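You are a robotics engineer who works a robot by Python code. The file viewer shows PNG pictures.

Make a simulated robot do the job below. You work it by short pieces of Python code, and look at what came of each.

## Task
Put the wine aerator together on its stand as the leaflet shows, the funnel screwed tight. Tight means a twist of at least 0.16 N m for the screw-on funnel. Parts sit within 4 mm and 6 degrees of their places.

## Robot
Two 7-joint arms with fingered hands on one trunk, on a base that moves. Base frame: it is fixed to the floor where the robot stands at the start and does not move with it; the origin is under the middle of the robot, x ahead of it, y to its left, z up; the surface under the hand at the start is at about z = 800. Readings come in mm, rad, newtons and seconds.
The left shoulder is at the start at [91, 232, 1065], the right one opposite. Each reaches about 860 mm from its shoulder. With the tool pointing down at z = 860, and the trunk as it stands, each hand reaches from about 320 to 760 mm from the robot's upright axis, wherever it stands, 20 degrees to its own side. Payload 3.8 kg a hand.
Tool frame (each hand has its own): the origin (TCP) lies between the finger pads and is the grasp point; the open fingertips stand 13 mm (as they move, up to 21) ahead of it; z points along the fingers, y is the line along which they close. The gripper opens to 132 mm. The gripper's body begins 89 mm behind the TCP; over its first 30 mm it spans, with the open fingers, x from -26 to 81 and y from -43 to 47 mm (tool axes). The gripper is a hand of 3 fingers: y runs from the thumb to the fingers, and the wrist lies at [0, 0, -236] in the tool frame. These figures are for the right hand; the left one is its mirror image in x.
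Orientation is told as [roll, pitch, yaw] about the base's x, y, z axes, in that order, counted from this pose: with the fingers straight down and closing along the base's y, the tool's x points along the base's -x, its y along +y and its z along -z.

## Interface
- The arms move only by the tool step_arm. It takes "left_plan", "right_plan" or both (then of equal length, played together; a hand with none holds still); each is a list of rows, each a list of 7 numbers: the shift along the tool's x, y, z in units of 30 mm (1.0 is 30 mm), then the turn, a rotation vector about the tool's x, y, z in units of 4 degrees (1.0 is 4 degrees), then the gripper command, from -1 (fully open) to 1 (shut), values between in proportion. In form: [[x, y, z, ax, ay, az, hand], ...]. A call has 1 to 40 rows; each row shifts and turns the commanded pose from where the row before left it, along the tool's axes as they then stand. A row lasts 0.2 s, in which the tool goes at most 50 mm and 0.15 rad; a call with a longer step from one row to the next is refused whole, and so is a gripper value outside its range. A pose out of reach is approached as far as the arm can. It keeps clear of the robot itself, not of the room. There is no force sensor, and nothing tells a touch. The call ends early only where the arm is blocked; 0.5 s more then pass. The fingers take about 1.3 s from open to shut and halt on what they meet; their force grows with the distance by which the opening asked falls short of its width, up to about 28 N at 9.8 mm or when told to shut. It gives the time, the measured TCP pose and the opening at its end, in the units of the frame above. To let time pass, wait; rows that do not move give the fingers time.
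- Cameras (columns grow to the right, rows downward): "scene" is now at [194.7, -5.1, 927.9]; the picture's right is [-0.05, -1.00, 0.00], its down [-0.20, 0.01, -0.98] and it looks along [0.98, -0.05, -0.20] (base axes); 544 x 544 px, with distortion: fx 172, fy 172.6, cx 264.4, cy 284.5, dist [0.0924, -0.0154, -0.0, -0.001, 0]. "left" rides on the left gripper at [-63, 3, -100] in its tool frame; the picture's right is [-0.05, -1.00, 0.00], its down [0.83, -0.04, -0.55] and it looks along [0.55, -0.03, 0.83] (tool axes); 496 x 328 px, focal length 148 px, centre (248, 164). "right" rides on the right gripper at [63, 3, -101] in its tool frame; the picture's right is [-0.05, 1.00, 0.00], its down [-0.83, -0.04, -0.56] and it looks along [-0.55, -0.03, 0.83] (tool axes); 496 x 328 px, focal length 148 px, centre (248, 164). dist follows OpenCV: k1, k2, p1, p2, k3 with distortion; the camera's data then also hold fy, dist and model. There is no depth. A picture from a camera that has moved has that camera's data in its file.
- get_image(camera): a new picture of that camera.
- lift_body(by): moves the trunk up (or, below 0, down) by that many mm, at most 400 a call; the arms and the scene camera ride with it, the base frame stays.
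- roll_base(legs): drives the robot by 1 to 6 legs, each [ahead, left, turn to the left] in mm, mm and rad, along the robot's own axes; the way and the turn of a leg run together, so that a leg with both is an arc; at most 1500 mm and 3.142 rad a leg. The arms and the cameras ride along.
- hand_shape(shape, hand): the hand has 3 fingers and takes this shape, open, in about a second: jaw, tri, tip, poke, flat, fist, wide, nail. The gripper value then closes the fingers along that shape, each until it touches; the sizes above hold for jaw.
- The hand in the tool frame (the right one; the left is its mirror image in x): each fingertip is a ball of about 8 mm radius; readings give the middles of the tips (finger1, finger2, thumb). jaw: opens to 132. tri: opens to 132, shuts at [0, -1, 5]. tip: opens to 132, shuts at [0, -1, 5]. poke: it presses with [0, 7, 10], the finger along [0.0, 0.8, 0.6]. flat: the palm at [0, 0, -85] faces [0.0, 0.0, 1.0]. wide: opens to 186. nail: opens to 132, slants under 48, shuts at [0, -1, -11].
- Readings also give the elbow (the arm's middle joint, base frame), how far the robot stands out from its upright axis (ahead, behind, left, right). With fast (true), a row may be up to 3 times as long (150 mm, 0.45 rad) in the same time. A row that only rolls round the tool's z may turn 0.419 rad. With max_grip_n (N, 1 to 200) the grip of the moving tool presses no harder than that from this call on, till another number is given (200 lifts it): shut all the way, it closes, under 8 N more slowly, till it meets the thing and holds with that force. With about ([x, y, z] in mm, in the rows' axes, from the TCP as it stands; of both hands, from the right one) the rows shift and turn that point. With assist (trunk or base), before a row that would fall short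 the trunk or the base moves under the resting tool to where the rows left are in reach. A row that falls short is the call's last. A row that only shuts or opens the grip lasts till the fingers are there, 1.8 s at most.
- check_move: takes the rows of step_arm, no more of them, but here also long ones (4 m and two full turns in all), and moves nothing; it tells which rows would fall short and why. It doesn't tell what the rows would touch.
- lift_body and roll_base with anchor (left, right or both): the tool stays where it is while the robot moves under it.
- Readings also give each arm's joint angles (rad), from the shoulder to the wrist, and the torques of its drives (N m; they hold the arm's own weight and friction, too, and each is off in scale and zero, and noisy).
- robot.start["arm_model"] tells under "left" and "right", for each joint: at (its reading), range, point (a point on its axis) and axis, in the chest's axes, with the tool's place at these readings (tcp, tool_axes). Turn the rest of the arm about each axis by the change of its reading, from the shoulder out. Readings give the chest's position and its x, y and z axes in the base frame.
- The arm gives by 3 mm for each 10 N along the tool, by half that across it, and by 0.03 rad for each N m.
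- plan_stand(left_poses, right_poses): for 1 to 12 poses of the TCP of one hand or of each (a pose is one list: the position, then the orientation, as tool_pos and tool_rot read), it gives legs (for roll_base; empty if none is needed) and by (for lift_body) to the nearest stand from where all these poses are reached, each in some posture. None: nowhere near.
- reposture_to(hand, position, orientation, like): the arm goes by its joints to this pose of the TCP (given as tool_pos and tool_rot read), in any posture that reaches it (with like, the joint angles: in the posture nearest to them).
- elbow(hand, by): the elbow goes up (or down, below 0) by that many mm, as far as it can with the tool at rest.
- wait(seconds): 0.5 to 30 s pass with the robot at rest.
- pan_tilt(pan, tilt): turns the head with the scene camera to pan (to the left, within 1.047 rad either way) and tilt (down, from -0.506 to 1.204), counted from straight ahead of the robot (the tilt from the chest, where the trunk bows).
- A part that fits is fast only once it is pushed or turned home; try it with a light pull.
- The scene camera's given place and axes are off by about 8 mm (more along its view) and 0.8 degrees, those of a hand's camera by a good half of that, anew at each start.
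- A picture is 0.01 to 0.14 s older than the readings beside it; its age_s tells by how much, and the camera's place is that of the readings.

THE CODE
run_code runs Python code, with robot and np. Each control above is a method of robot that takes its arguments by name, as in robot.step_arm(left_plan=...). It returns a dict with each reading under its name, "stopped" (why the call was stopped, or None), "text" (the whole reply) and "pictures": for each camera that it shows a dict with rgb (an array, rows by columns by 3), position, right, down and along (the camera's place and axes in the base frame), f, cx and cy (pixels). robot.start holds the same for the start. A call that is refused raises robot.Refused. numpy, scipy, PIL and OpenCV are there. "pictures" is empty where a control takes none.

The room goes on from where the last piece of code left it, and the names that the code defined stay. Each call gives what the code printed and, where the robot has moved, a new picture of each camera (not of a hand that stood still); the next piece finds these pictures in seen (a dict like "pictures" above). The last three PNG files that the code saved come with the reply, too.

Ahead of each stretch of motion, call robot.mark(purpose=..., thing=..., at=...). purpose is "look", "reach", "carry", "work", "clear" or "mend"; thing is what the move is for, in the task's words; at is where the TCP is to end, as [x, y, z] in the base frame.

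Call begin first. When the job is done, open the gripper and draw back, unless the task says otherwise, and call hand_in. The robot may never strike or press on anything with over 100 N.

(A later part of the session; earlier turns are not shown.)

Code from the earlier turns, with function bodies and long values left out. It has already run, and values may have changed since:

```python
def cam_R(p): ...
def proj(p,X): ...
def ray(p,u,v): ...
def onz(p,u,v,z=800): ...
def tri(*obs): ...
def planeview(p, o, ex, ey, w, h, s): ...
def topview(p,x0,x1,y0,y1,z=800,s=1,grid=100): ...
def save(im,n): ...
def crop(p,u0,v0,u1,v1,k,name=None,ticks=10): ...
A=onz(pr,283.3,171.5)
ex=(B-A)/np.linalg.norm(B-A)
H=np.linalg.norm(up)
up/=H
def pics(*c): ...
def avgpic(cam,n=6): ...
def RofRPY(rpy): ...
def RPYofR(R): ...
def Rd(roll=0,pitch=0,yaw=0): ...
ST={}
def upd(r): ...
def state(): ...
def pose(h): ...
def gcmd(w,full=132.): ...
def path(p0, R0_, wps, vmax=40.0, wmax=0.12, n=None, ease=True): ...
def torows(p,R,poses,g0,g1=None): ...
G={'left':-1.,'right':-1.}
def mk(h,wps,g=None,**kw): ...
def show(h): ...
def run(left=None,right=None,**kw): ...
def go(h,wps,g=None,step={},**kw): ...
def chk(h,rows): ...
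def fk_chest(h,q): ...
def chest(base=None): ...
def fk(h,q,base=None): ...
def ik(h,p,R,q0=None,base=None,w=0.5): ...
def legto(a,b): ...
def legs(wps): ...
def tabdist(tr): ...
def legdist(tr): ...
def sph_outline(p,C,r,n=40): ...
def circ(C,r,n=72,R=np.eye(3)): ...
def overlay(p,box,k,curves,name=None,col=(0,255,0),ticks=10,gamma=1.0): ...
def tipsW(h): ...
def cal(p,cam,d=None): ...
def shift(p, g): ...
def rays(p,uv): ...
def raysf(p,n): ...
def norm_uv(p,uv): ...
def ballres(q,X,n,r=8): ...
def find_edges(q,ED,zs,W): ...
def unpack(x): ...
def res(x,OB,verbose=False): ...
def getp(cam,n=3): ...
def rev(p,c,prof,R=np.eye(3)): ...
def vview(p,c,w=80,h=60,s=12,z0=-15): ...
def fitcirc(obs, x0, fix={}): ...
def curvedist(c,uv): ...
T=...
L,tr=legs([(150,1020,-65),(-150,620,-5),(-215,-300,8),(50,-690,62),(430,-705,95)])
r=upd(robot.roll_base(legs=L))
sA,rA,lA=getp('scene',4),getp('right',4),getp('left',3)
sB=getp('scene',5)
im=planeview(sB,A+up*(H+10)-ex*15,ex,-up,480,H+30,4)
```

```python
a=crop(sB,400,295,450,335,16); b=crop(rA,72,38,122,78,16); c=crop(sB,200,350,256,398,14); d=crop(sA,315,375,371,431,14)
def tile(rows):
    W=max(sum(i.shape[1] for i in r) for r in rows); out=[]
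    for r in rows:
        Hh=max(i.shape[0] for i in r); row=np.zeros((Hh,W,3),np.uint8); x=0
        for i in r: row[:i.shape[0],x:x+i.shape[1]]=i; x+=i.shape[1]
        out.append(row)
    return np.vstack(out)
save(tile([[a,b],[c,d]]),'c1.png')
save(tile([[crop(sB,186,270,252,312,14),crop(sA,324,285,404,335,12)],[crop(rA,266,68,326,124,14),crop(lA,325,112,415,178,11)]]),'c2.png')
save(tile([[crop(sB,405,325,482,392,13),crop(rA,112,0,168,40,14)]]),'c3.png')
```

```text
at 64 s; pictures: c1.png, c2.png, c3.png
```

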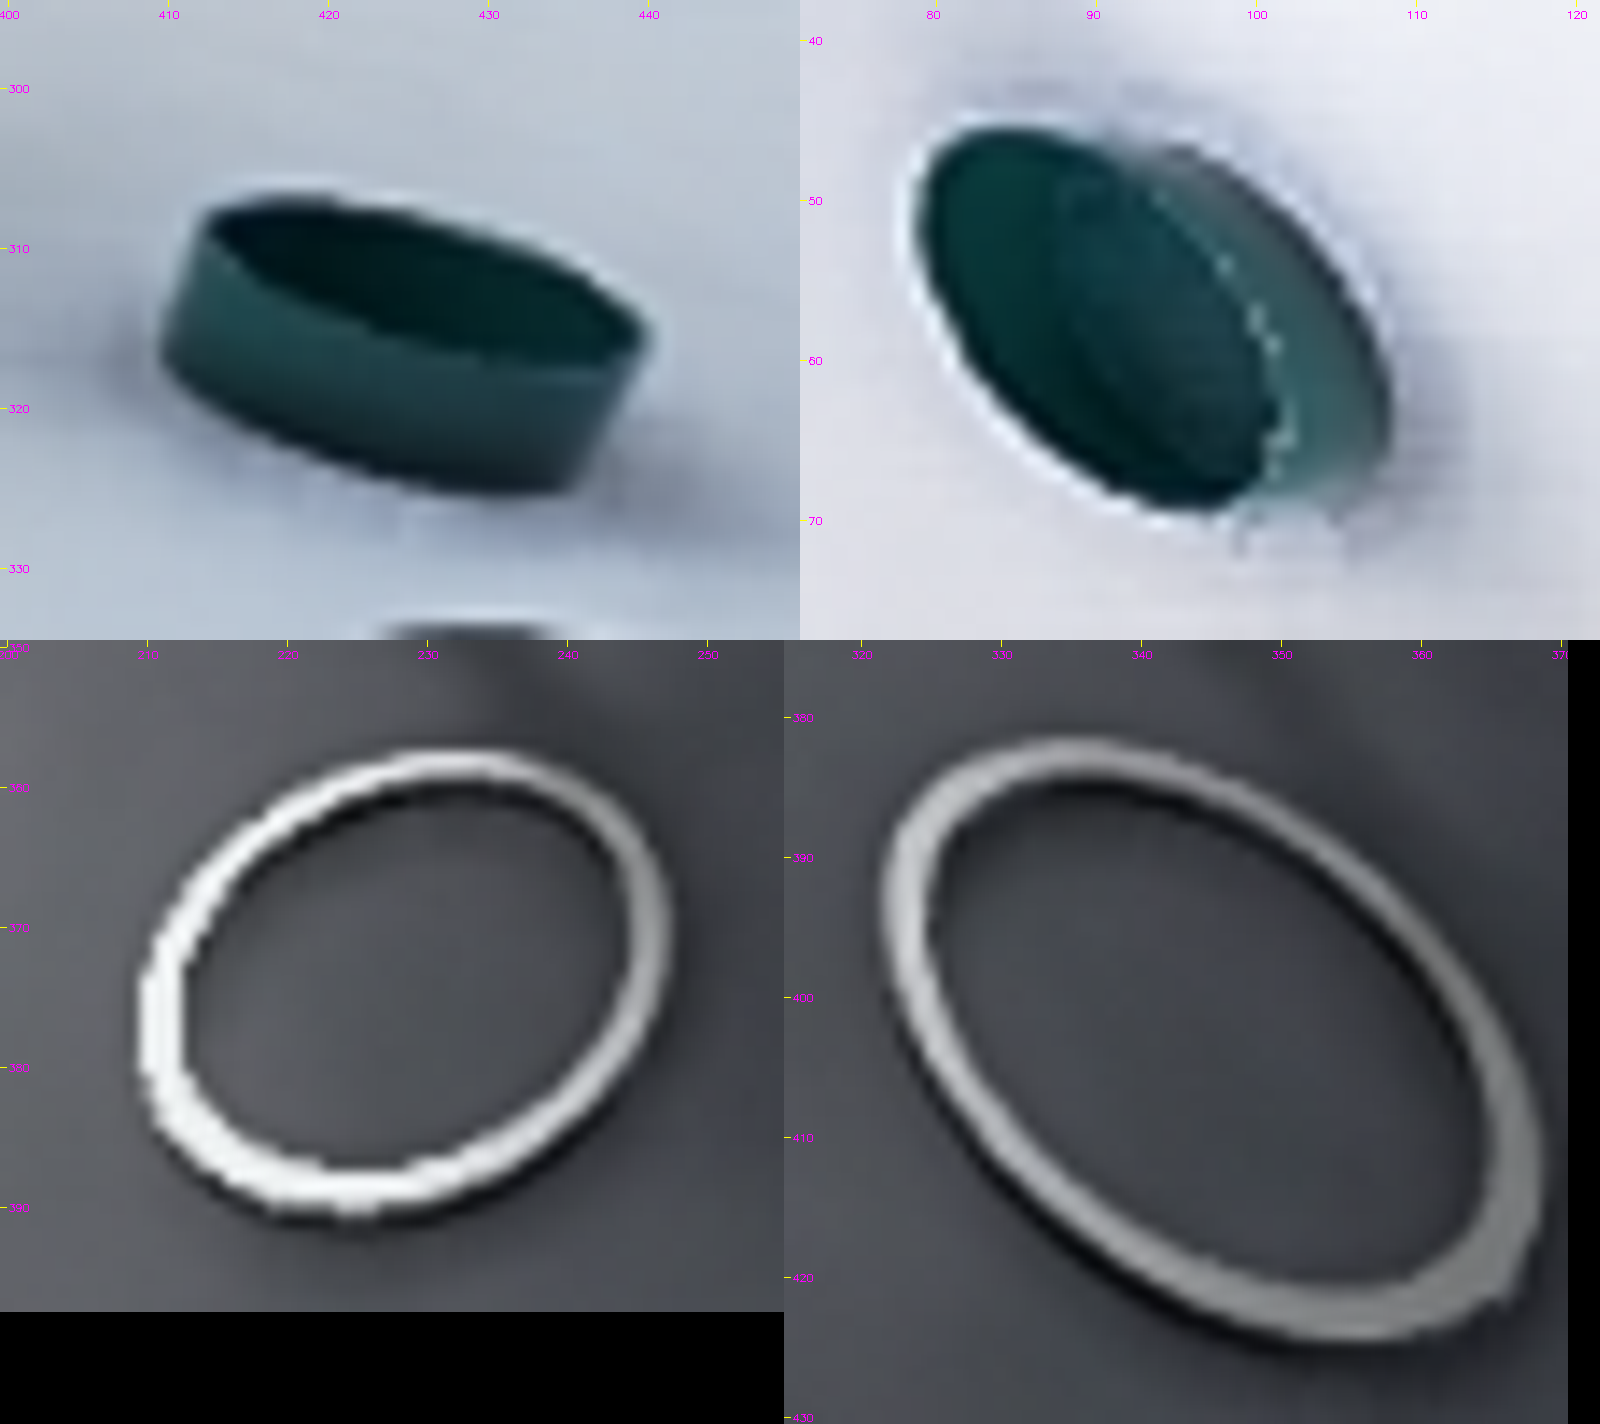

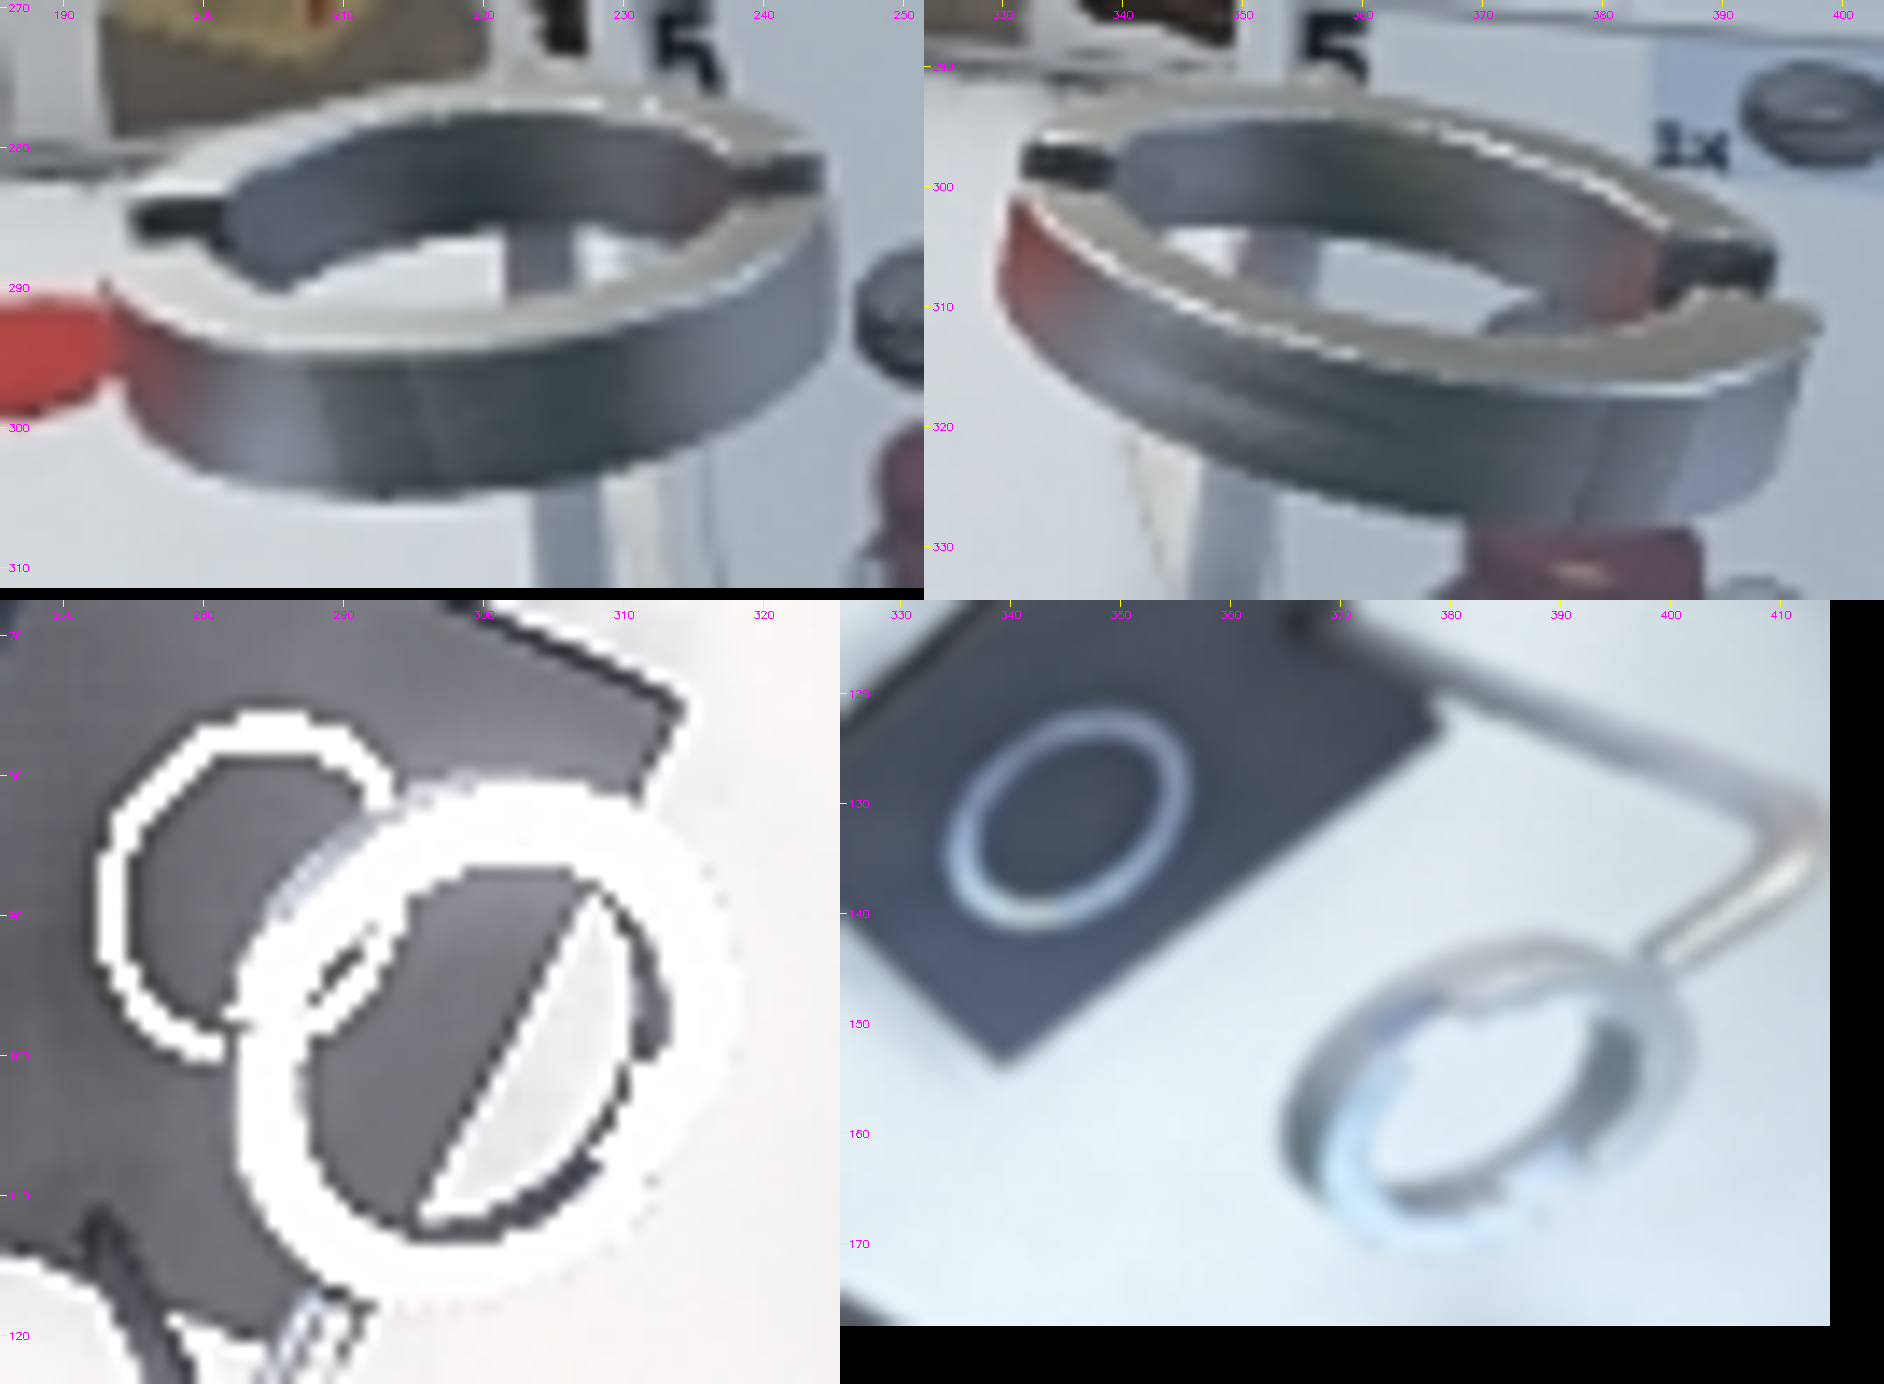

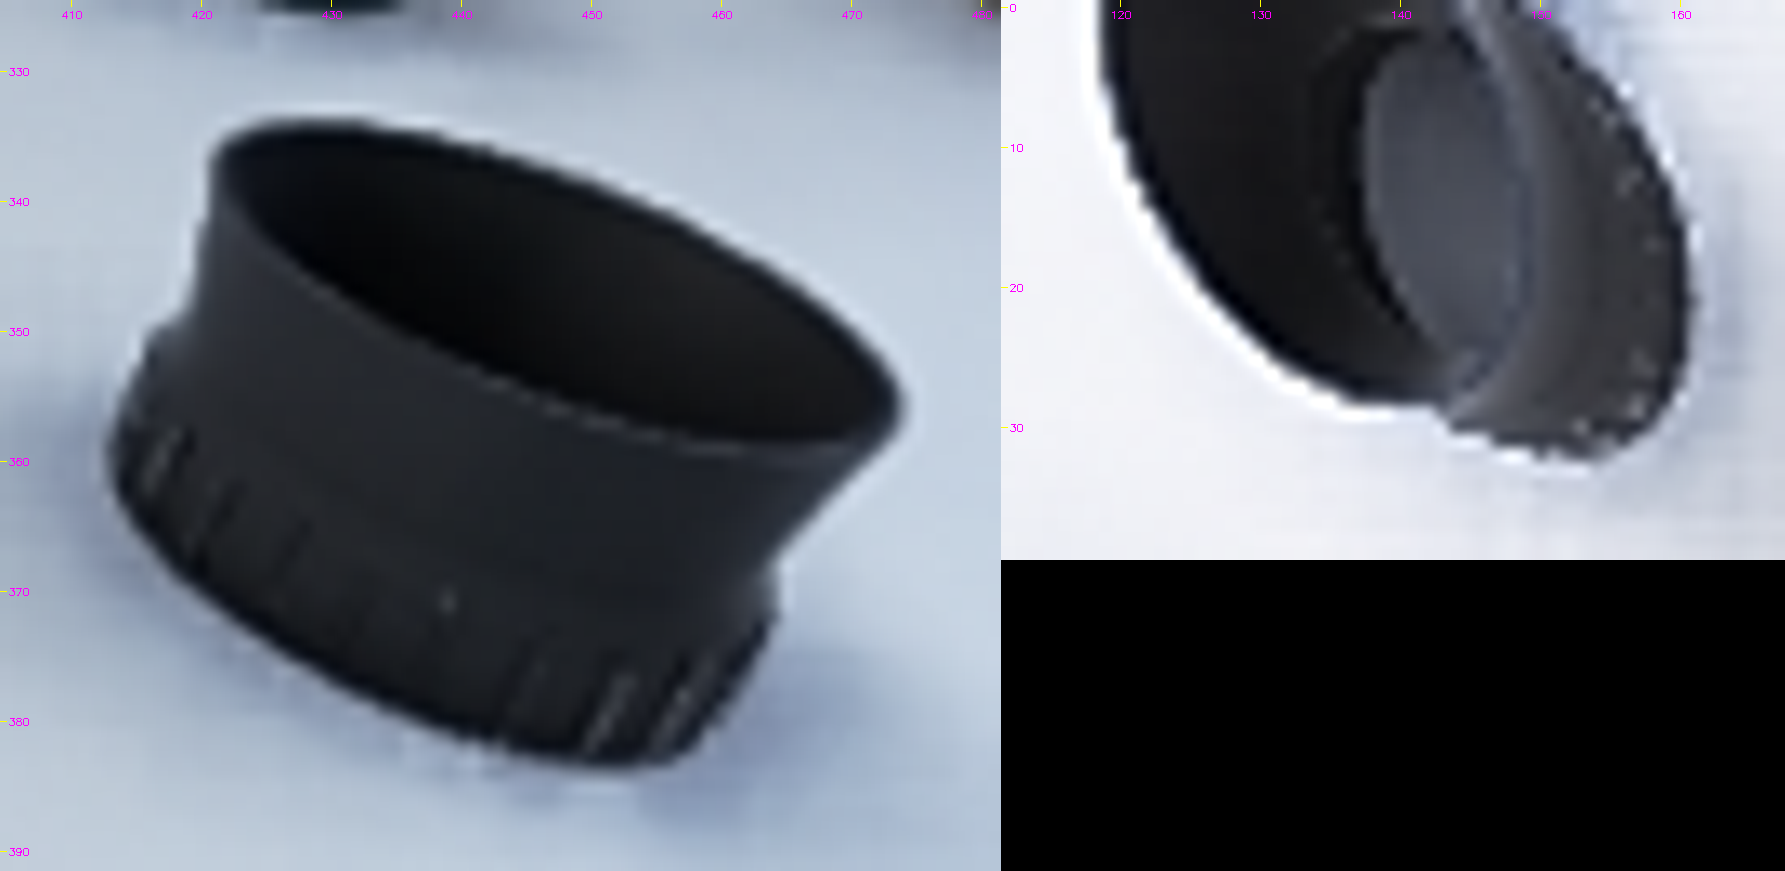

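```python
def P_(pts,u0,v0,k,ox=0,oy=0): return [(u0+(x-ox)/k-.5,v0+(y-oy)/k-.5) for x,y in pts]
print('cup top',fitcirc([(sB,P_([(205,215),(300,197),(450,222),(580,275),(648,335),(500,370),(350,330)],400,295,16)),(rA,P_([(915,210),(1010,125),(1100,152),(965,380),(1080,480),(1200,515),(1290,420)],72,38,16,800))],[1035,-297,825,24]))
print('cup bot',fitcirc([(sB,P_([(162,365),(250,430),(400,480),(550,495)],400,295,16)),(rA,P_([(1200,155),(1300,235),(1370,330),(1393,410)],72,38,16,800))],[1035,-297,800,24]))
print('base ring mid',fitcirc([(sB,P_([(460,765),(300,803),(190,915),(160,1030),(215,1145),(350,1192),(500,1152),(620,1030),(650,930),(600,820)],200,350,14,0,640)),
 (sA,P_([(1080,755),(950,805),(905,910),(960,1080),(1120,1240),(1340,1320),(1480,1275),(1515,1160),(1440,970),(1260,810)],315,375,14,784,640)),
 (rA,P_([(270,732),(160,785),(112,890),(140,1000),(200,1045),(360,775)],266,68,14,0,588)),
 (lA,P_([(1100,720),(1010,765),(960,850),(1030,917),(1130,870),(1178,780)],325,112,11,840,600))],[541,-278,822,27]))
print('base ring inner',fitcirc([(sA,P_([(1080,773),(925,910),(1135,1222),(1340,1295),(1487,1160),(1250,825)],315,375,14,784,640))],[541,-278,822,25],{2:822}))
print('base ring outer',fitcirc([(sA,P_([(1080,737),(883,910),(1105,1255),(1340,1342),(1543,1160),(1270,795)],315,375,14,784,640))],[541,-278,822,29],{2:822}))
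print('top ring outer',fitcirc([(sB,P_([(105,285),(200,338),(400,358),(620,330),(780,265),(800,140),(650,92),(300,115)],186,270,14)),(sA,P_([(1030,205),(1150,290),(1400,370),(1650,398),(1790,360),(1700,190),(1500,112),(1200,85)],324,285,12,924)),
 (rA,P_([(237,1120),(275,1235),(430,1303),(520,780),(735,970)],266,68,14,0,588)),(lA,P_([(1322,1170),(1400,1252),(1697,1060)],325,112,11,840,600))],[542,-279,976,35]))
print('top ring inner',fitcirc([(sB,P_([(300,165),(500,110),(680,145),(400,308),(600,280)],186,270,14)),(sA,P_([(1180,128),(1320,117),(1550,175),(1300,297),(1550,337)],324,285,12,924)),(rA,P_([(300,1100),(420,1243),(520,868),(672,1020),(560,1212)],266,68,14,0,588))],[542,-279,976,25]))
print('top ring bottom',fitcirc([(sB,P_([(140,430),(250,490),(400,503),(600,475),(780,395)],186,270,14)),(sA,P_([(1020,340),(1180,450),(1400,515),(1750,500)],324,285,12,924))],[542,-279,962,35],{3:35}))
print('funnel top',fitcirc([(sB,P_([(212,165),(320,118),(560,172),(780,280),(905,405),(750,455),(500,392),(300,280)],405,325,13)),(rA,P_([(1098,40),(1150,240),(1270,370),(1400,408),(1537,200)],112,0,14,1001))],[869,-389,860,29]))
print('funnel bot',fitcirc([(sB,P_([(107,465),(200,595),(400,715),(620,770),(690,755)],405,325,13)),(rA,P_([(1580,460),(1670,400),(1690,280),(1650,140)],112,0,14,1001))],[869,-389,800,29]))
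```

```text
cup top (array([1047.2, -295.7,  821.2,   25.3]), array([-0.3,  0.1,  0.3,  0.1, -0. ,  0.2, -0. , -0.2, -0.1,  0. ,  0.5,
        0. , -0.2,  0.3]))
cup bot (array([1048.1, -295.3,  798.8,   25.5]), array([-0.1,  0.1, -0. ,  0. ,  0.1, -0.2,  0.1,  0.1]))
base ring mid (array([ 547.3, -278. ,  821. ,   28.1]), array([-0.5,  0.2,  0.1,  0.2,  0.4,  0.5,  0.3, -0.3, -0.4, -0.8,  0.3,
       -0.2, -0.1, -0.1, -0.2,  0.1,  0.5, -0. , -0.1,  0.1, -0.4, -0.4,
       -0.2,  0.1,  0.5, -0.5, -0.1, -1. , -0.6,  0.5,  0.5,  1. ]))
base ring inner (array([ 547. , -278.7,  822. ,   25.8]), array([ 0.2,  0. , -0.3,  0.3, -0.1, -0.2]))
base ring outer (array([ 547.2, -278.3,  822. ,   30.3]), array([ 0. , -0.1,  0.1, -0. , -0.1,  0.1]))
top ring outer (array([ 547.1, -277.5,  978.2,   33.4]), array([ 0.4,  0.5,  0.4,  0.5,  0.4, -0.9, -0.9, -0.4, -0.3, -0.4, -0.3,
        0.2, -0.3,  0.4,  0.8,  0. , -0.6, -0.1, -0.3, -0. ,  0.3, -1.4,
        0.6,  1.4]))
top ring inner (array([ 546.1, -277.1,  977.8,   23.9]), array([-1.1,  0. , -0.7,  0.1,  0.2, -0.3,  0.5,  0.4, -0.7, -0.1,  0.3,
        0.1,  0. ,  0.6,  0.3]))
top ring bottom (array([ 548.1, -273.3,  963.2,   35. ]), array([-0.1,  0.6,  0.4,  0.1, -0.5, -0.6,  0. , -0.1, -0.1]))
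funnel top (array([ 892.9, -392.3,  849.8,   29.7]), array([-0.1,  0.1, -0.1, -0.3,  0.1, -0.2,  0.2, -0.1, -0.4,  0.7,  0.3,
       -0.5,  0.4]))
funnel bot (array([ 893.3, -392.4,  797.9,   28.5]), array([ 0.1,  0. ,  0. , -0. , -0. ,  0. , -0.1, -0.1,  0.1]))
at 64 s; pictures: none, as the robot has not moved
```

```python
print(onz(rA,45,27,800),onz(sB,474,322,800),onz(sB,505,333,800))
CUP=np.array([1047.5,-295.5,799.])
Rc=Rd(0,-36,78)
robot.mark(purpose="reach",thing="drip cup",at=[1046,-298,820])
rows=mk('right',[([960,-315,1000],Rd(0,-28,84)),(CUP+[-4,-18,85],Rc)],g=gcmd(76)); chk('right',rows)
run(right=rows)
sC,rC,lC=getp('scene'),getp('right'),getp('left')
profc=[(25,0),(25,22)]
overlay(rC,(170,70,330,210),8,rev(rC,CUP,profc)+[sph_outline(rC,t,8) for t in tipsW('right')],'c1.png')
P,R=pose('right')
def toolpts(h,pts): 
    P,R=pose(h); return np.array(pts,float)@R.T+P
cs=[proj(sC,toolpts('right',[[x,0,z] for z in(0,-300)])) for x in(-50,-25,0)]+[proj(sC,toolpts('right',[[x,0,z] for x in(-60,0)])) for z in(-50,-100,-150,-200,-250)]
overlay(sC,(370,200,544,340),9,cs,'c2.png')
```

```text
[1144.81820956 -346.97194265  800.        ] [1143.38230638 -347.73803608  800.        ] [1145.66188252 -392.77653365  800.        ]
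every row is in reach
right fingertips at the last pose, as now bent (base frame): [[969.0, -306.0, 872.0], [973.0, -287.0, 886.0], [1117.0, -328.0, 880.0]]
right [1043.8, -312.5, 884.5] [  0.2 -35.8  77.9] w 75.1 tips [[12.4, 45.3, 4.9], [-11.6, 45.3, 5.4], [-0.5, -47.6, 4.0]] 
 q [1.475, 2.255, -2.204, 2.098, 0.632, -0.288, -0.333] tq [0.92, 3.9, 5.51, -0.57, -0.02, 0.15, -0.07] elbow [1023.6, -659.2, 1287.0]
stopped None [] t 67.7
at 68 s; pictures: scene, right, c1.png, c2.png
```

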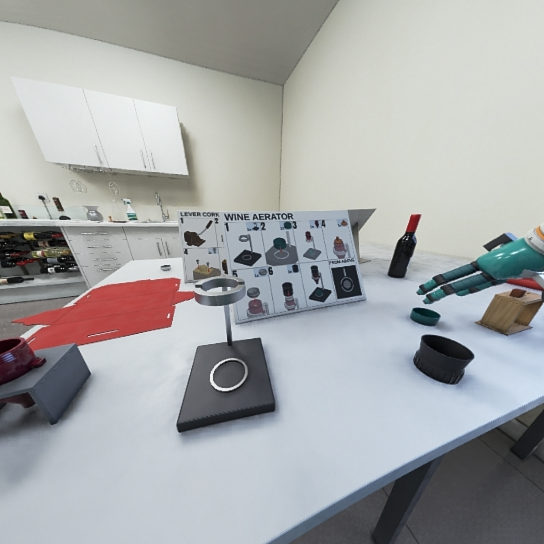

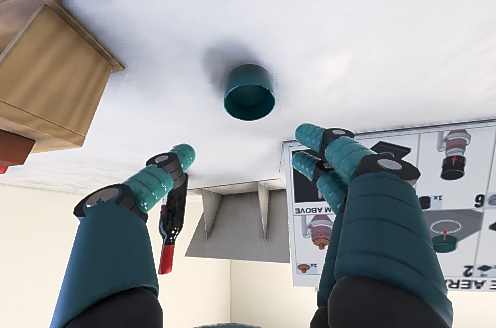

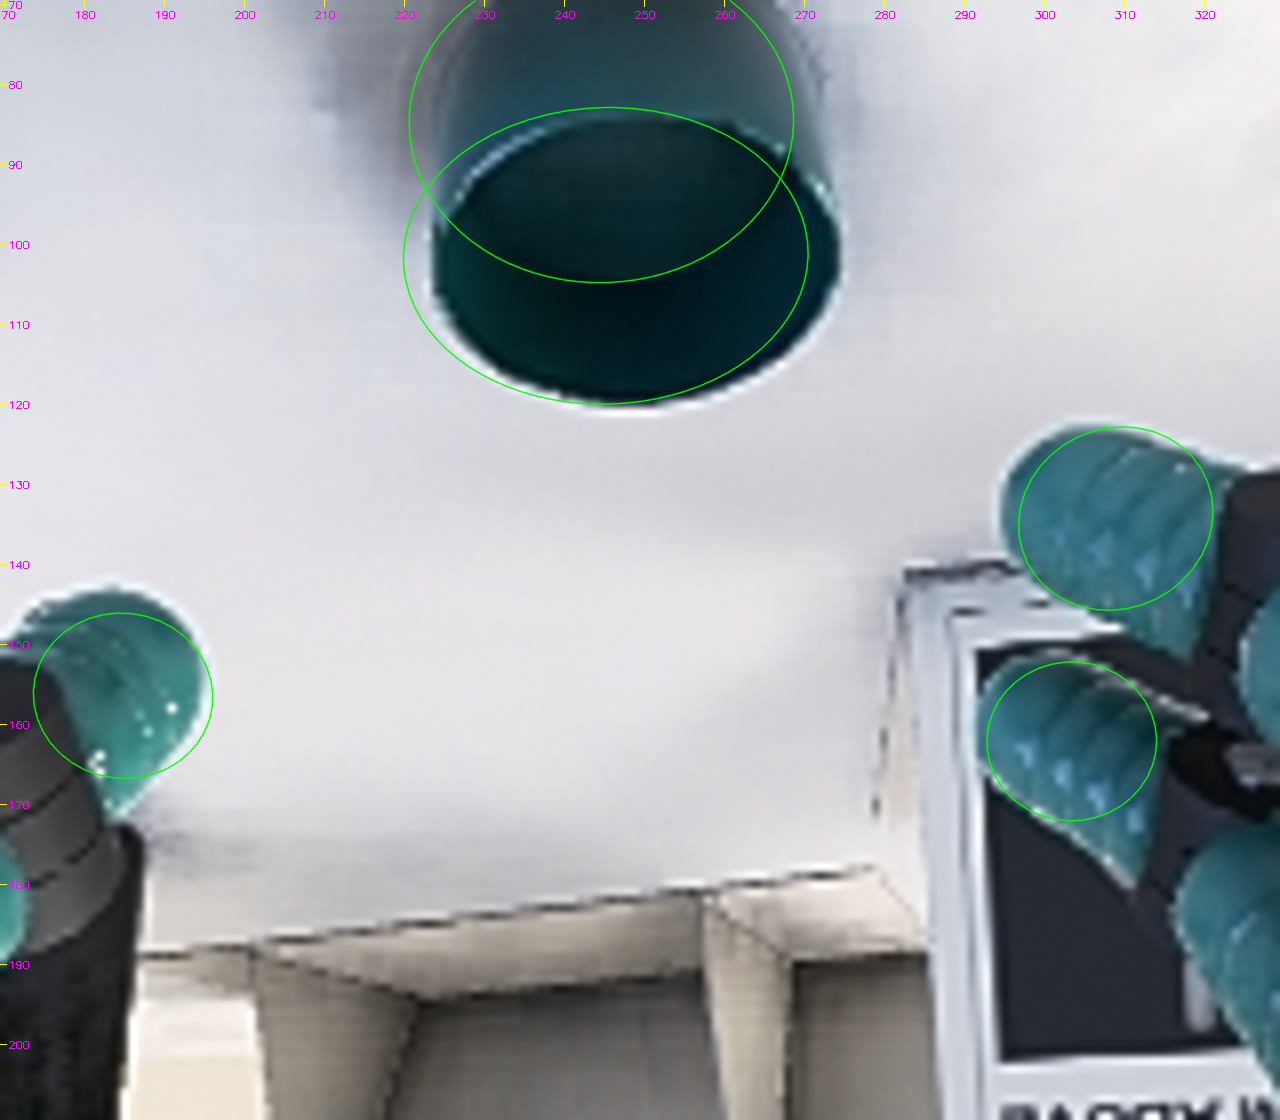

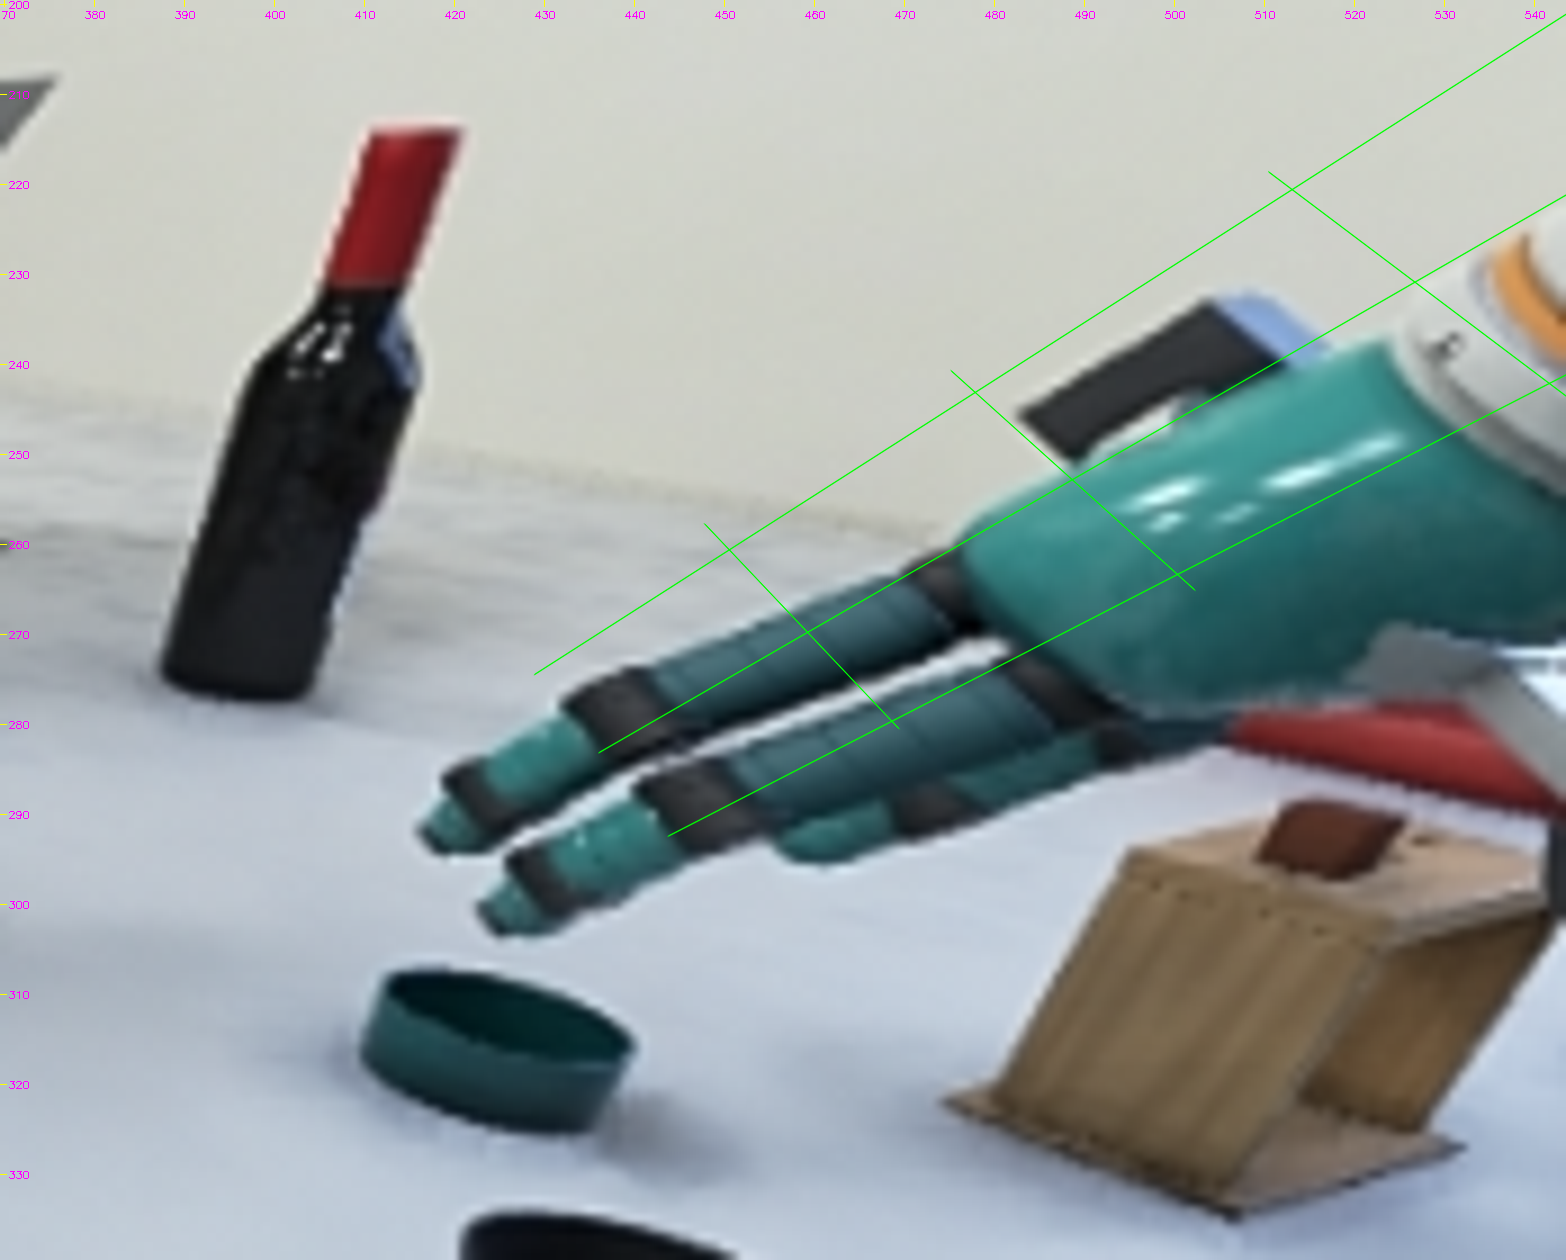

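```python
f,e=fitcirc([(rC,P_([(432,255),(480,355),(630,408),(790,352),(843,250),(790,150),(640,108),(490,155)],170,70,8))],[1044,-296,821,25],{2:821}); print(f,e)
CUP=np.array([f[0],f[1],799.])
Rc=Rd(0,-33,78)
tg=CUP+[0,0,17.0]-Rc@np.array([0,0,4.7]); print(tg)
go('right',[(tg+[0,0,25]-Rc[:,2]*6,Rc),(tg,Rc)],g=gcmd(68),vmax=20)
sC2,rC2=getp('scene'),getp('right')
a=overlay(rC2,(185,105,315,205),8,rev(rC2,CUP,profc)+[sph_outline(rC2,t,8) for t in tipsW('right')])
b=overlay(sC2,(395,280,475,345),12,rev(sC2,CUP,profc)+[sph_outline(sC2,t,8) for t in tipsW('right')]); save(tile([[a,b]]),'c1.png'); print(tipsW('right'))
```

```text
[1043.8 -294.1  821.    25.4] [ 0.1 -0.2  0.2 -0.   0.   0.1 -0.2  0.2]
[1043.26778693 -296.60386562  819.94175167]
right [1041.4, -297.7, 820.6] [  0.2 -33.2  78. ] w 68.0 tips [[12.0, 41.9, 4.7], [-12.5, 42.1, 4.8], [-0.8, -43.3, 3.6]] 
 q [1.648, 2.009, -2.536, 1.946, 0.103, -0.262, 0.291] tq [1.51, 0.86, 2.37, -0.55, -0.12, -0.09, -0.14] elbow [1029.4, -584.9, 1268.3]
stopped None [] t 69.3
[[ 998.82536773 -296.3682487   810.24011941]
 [1002.91141821 -276.2163163   823.56317507]
 [1084.30558763 -304.04033084  817.87956716]]
at 69 s; pictures: scene, right, c1.png
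```

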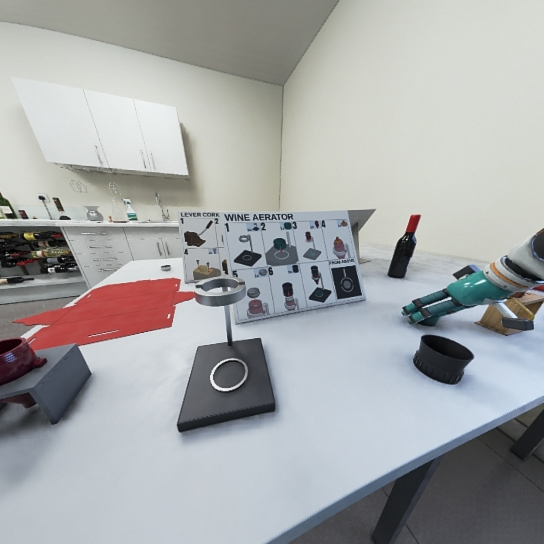

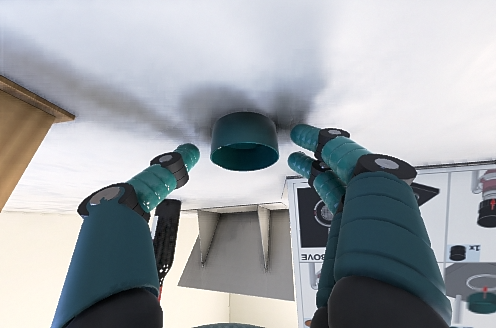

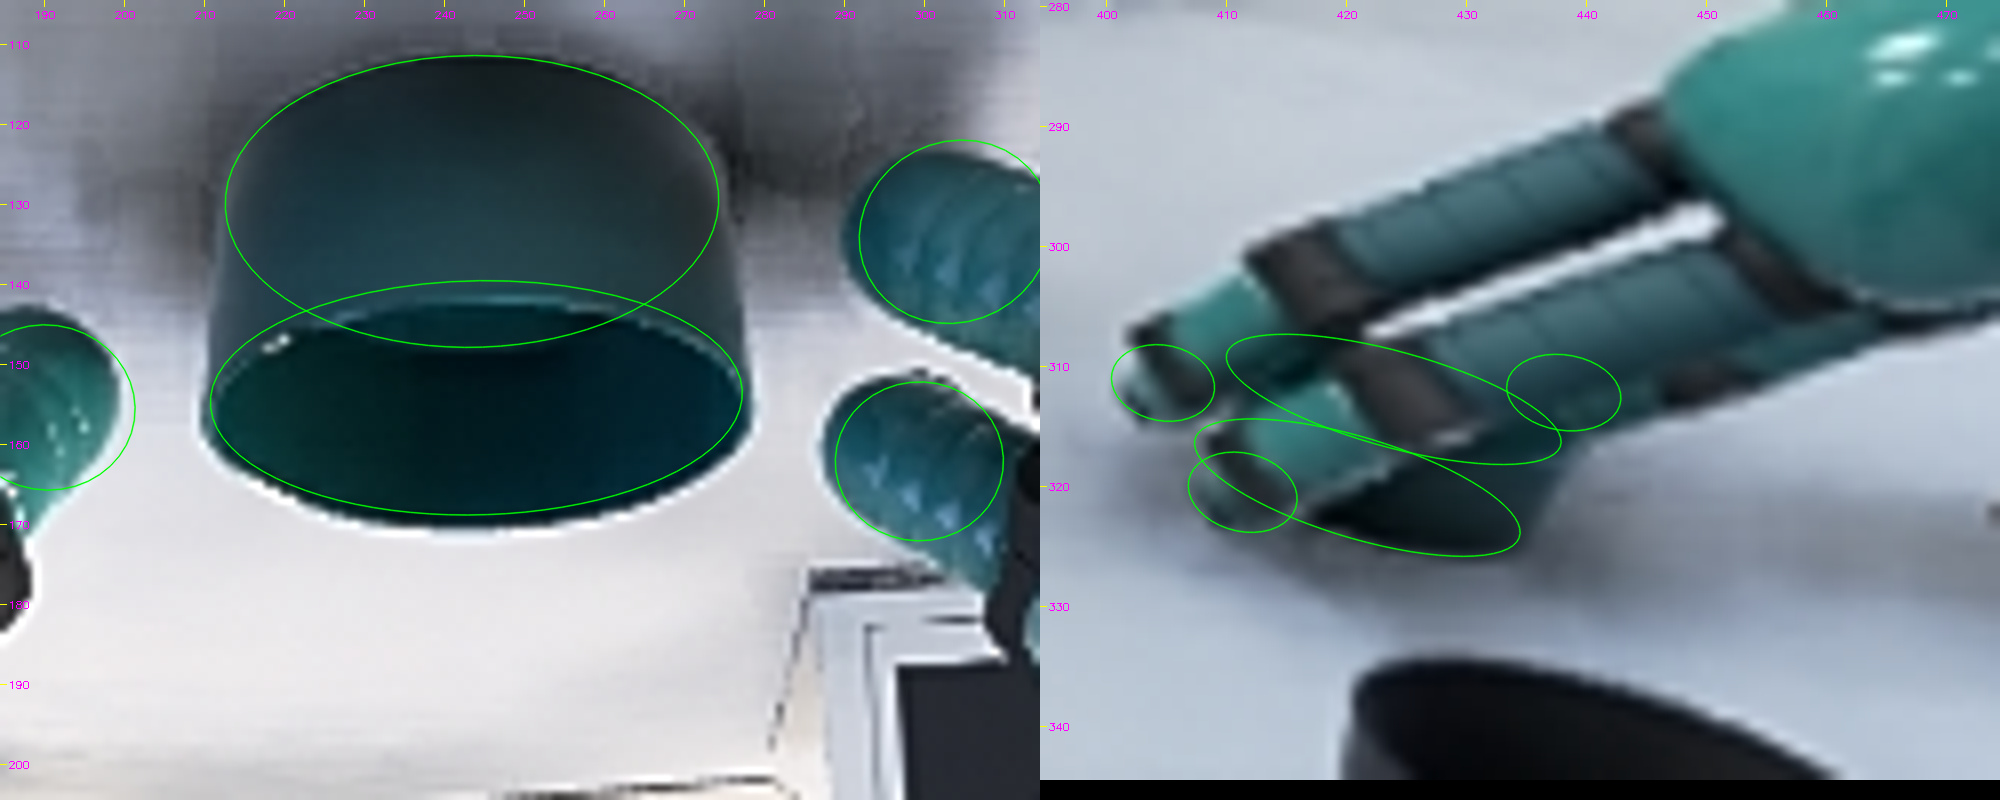

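```python
P,R=pose('right'); d=R.T@np.array([2.0,1.0,-0.3])/30
run(right=[[*d,0,0,0,G['right']],[0,0,0,0,0,0,1.0]],max_grip_n=10)
Pg,Rg_=pose('right'); rC3=getp('right')
robot.mark(purpose="carry",thing="drip cup",at=[1040,-298,870])
go('right',[(Pg+[0,0,45],Rg_)],vmax=16)
sC4,rC4=getp('scene'),getp('right'); P,R=pose('right')
CIN=Rg_.T@(CUP-Pg); CR=Rg_.T  # cup pose in the tool frame
profc=[(25.4,0),(25.4,24)]
a=overlay(rC3,(195,100,305,190),8,rev(rC3,CUP,profc))
c=overlay(rC4,(195,100,305,190),8,rev(rC4,P+R@CIN,profc,R@CR))
b=overlay(sC4,(395,265,475,330),12,rev(sC4,P+R@CIN,profc,R@CR)); save(tile([[a,c],[b]]),'c1.png')
```

```text
right [1041.4, -296.7, 819.6] [  0.7 -33.2  77.8] w 44.7 tips [[11.8, 35.2, 4.2], [-12.3, 31.6, 6.7], [0.1, -26.7, 4.8]] 
 q [1.651, 2.005, -2.541, 1.939, 0.093, -0.251, 0.304] tq [1.01, 1.25, 1.8, -1.29, -0.11, -0.87, -0.12] elbow [1031.4, -582.3, 1272.9]
stopped None [] t 71.4
right [1044.7, -295.6, 865.2] [ -0.1 -33.3  78.2] w 43.7 tips [[12.2, 34.4, 5.3], [-12.3, 31.6, 6.7], [0.8, -28.7, 3.6]] 
 q [1.264, 2.121, -2.042, 2.03, 0.593, -0.26, -0.188] tq [2.68, 6.8, 4.57, -1.21, -0.11, 0.11, -0.02] elbow [1024.2, -612.5, 1293.3]
stopped None [] t 72.7
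at 73 s; pictures: scene, right, c1.png
```

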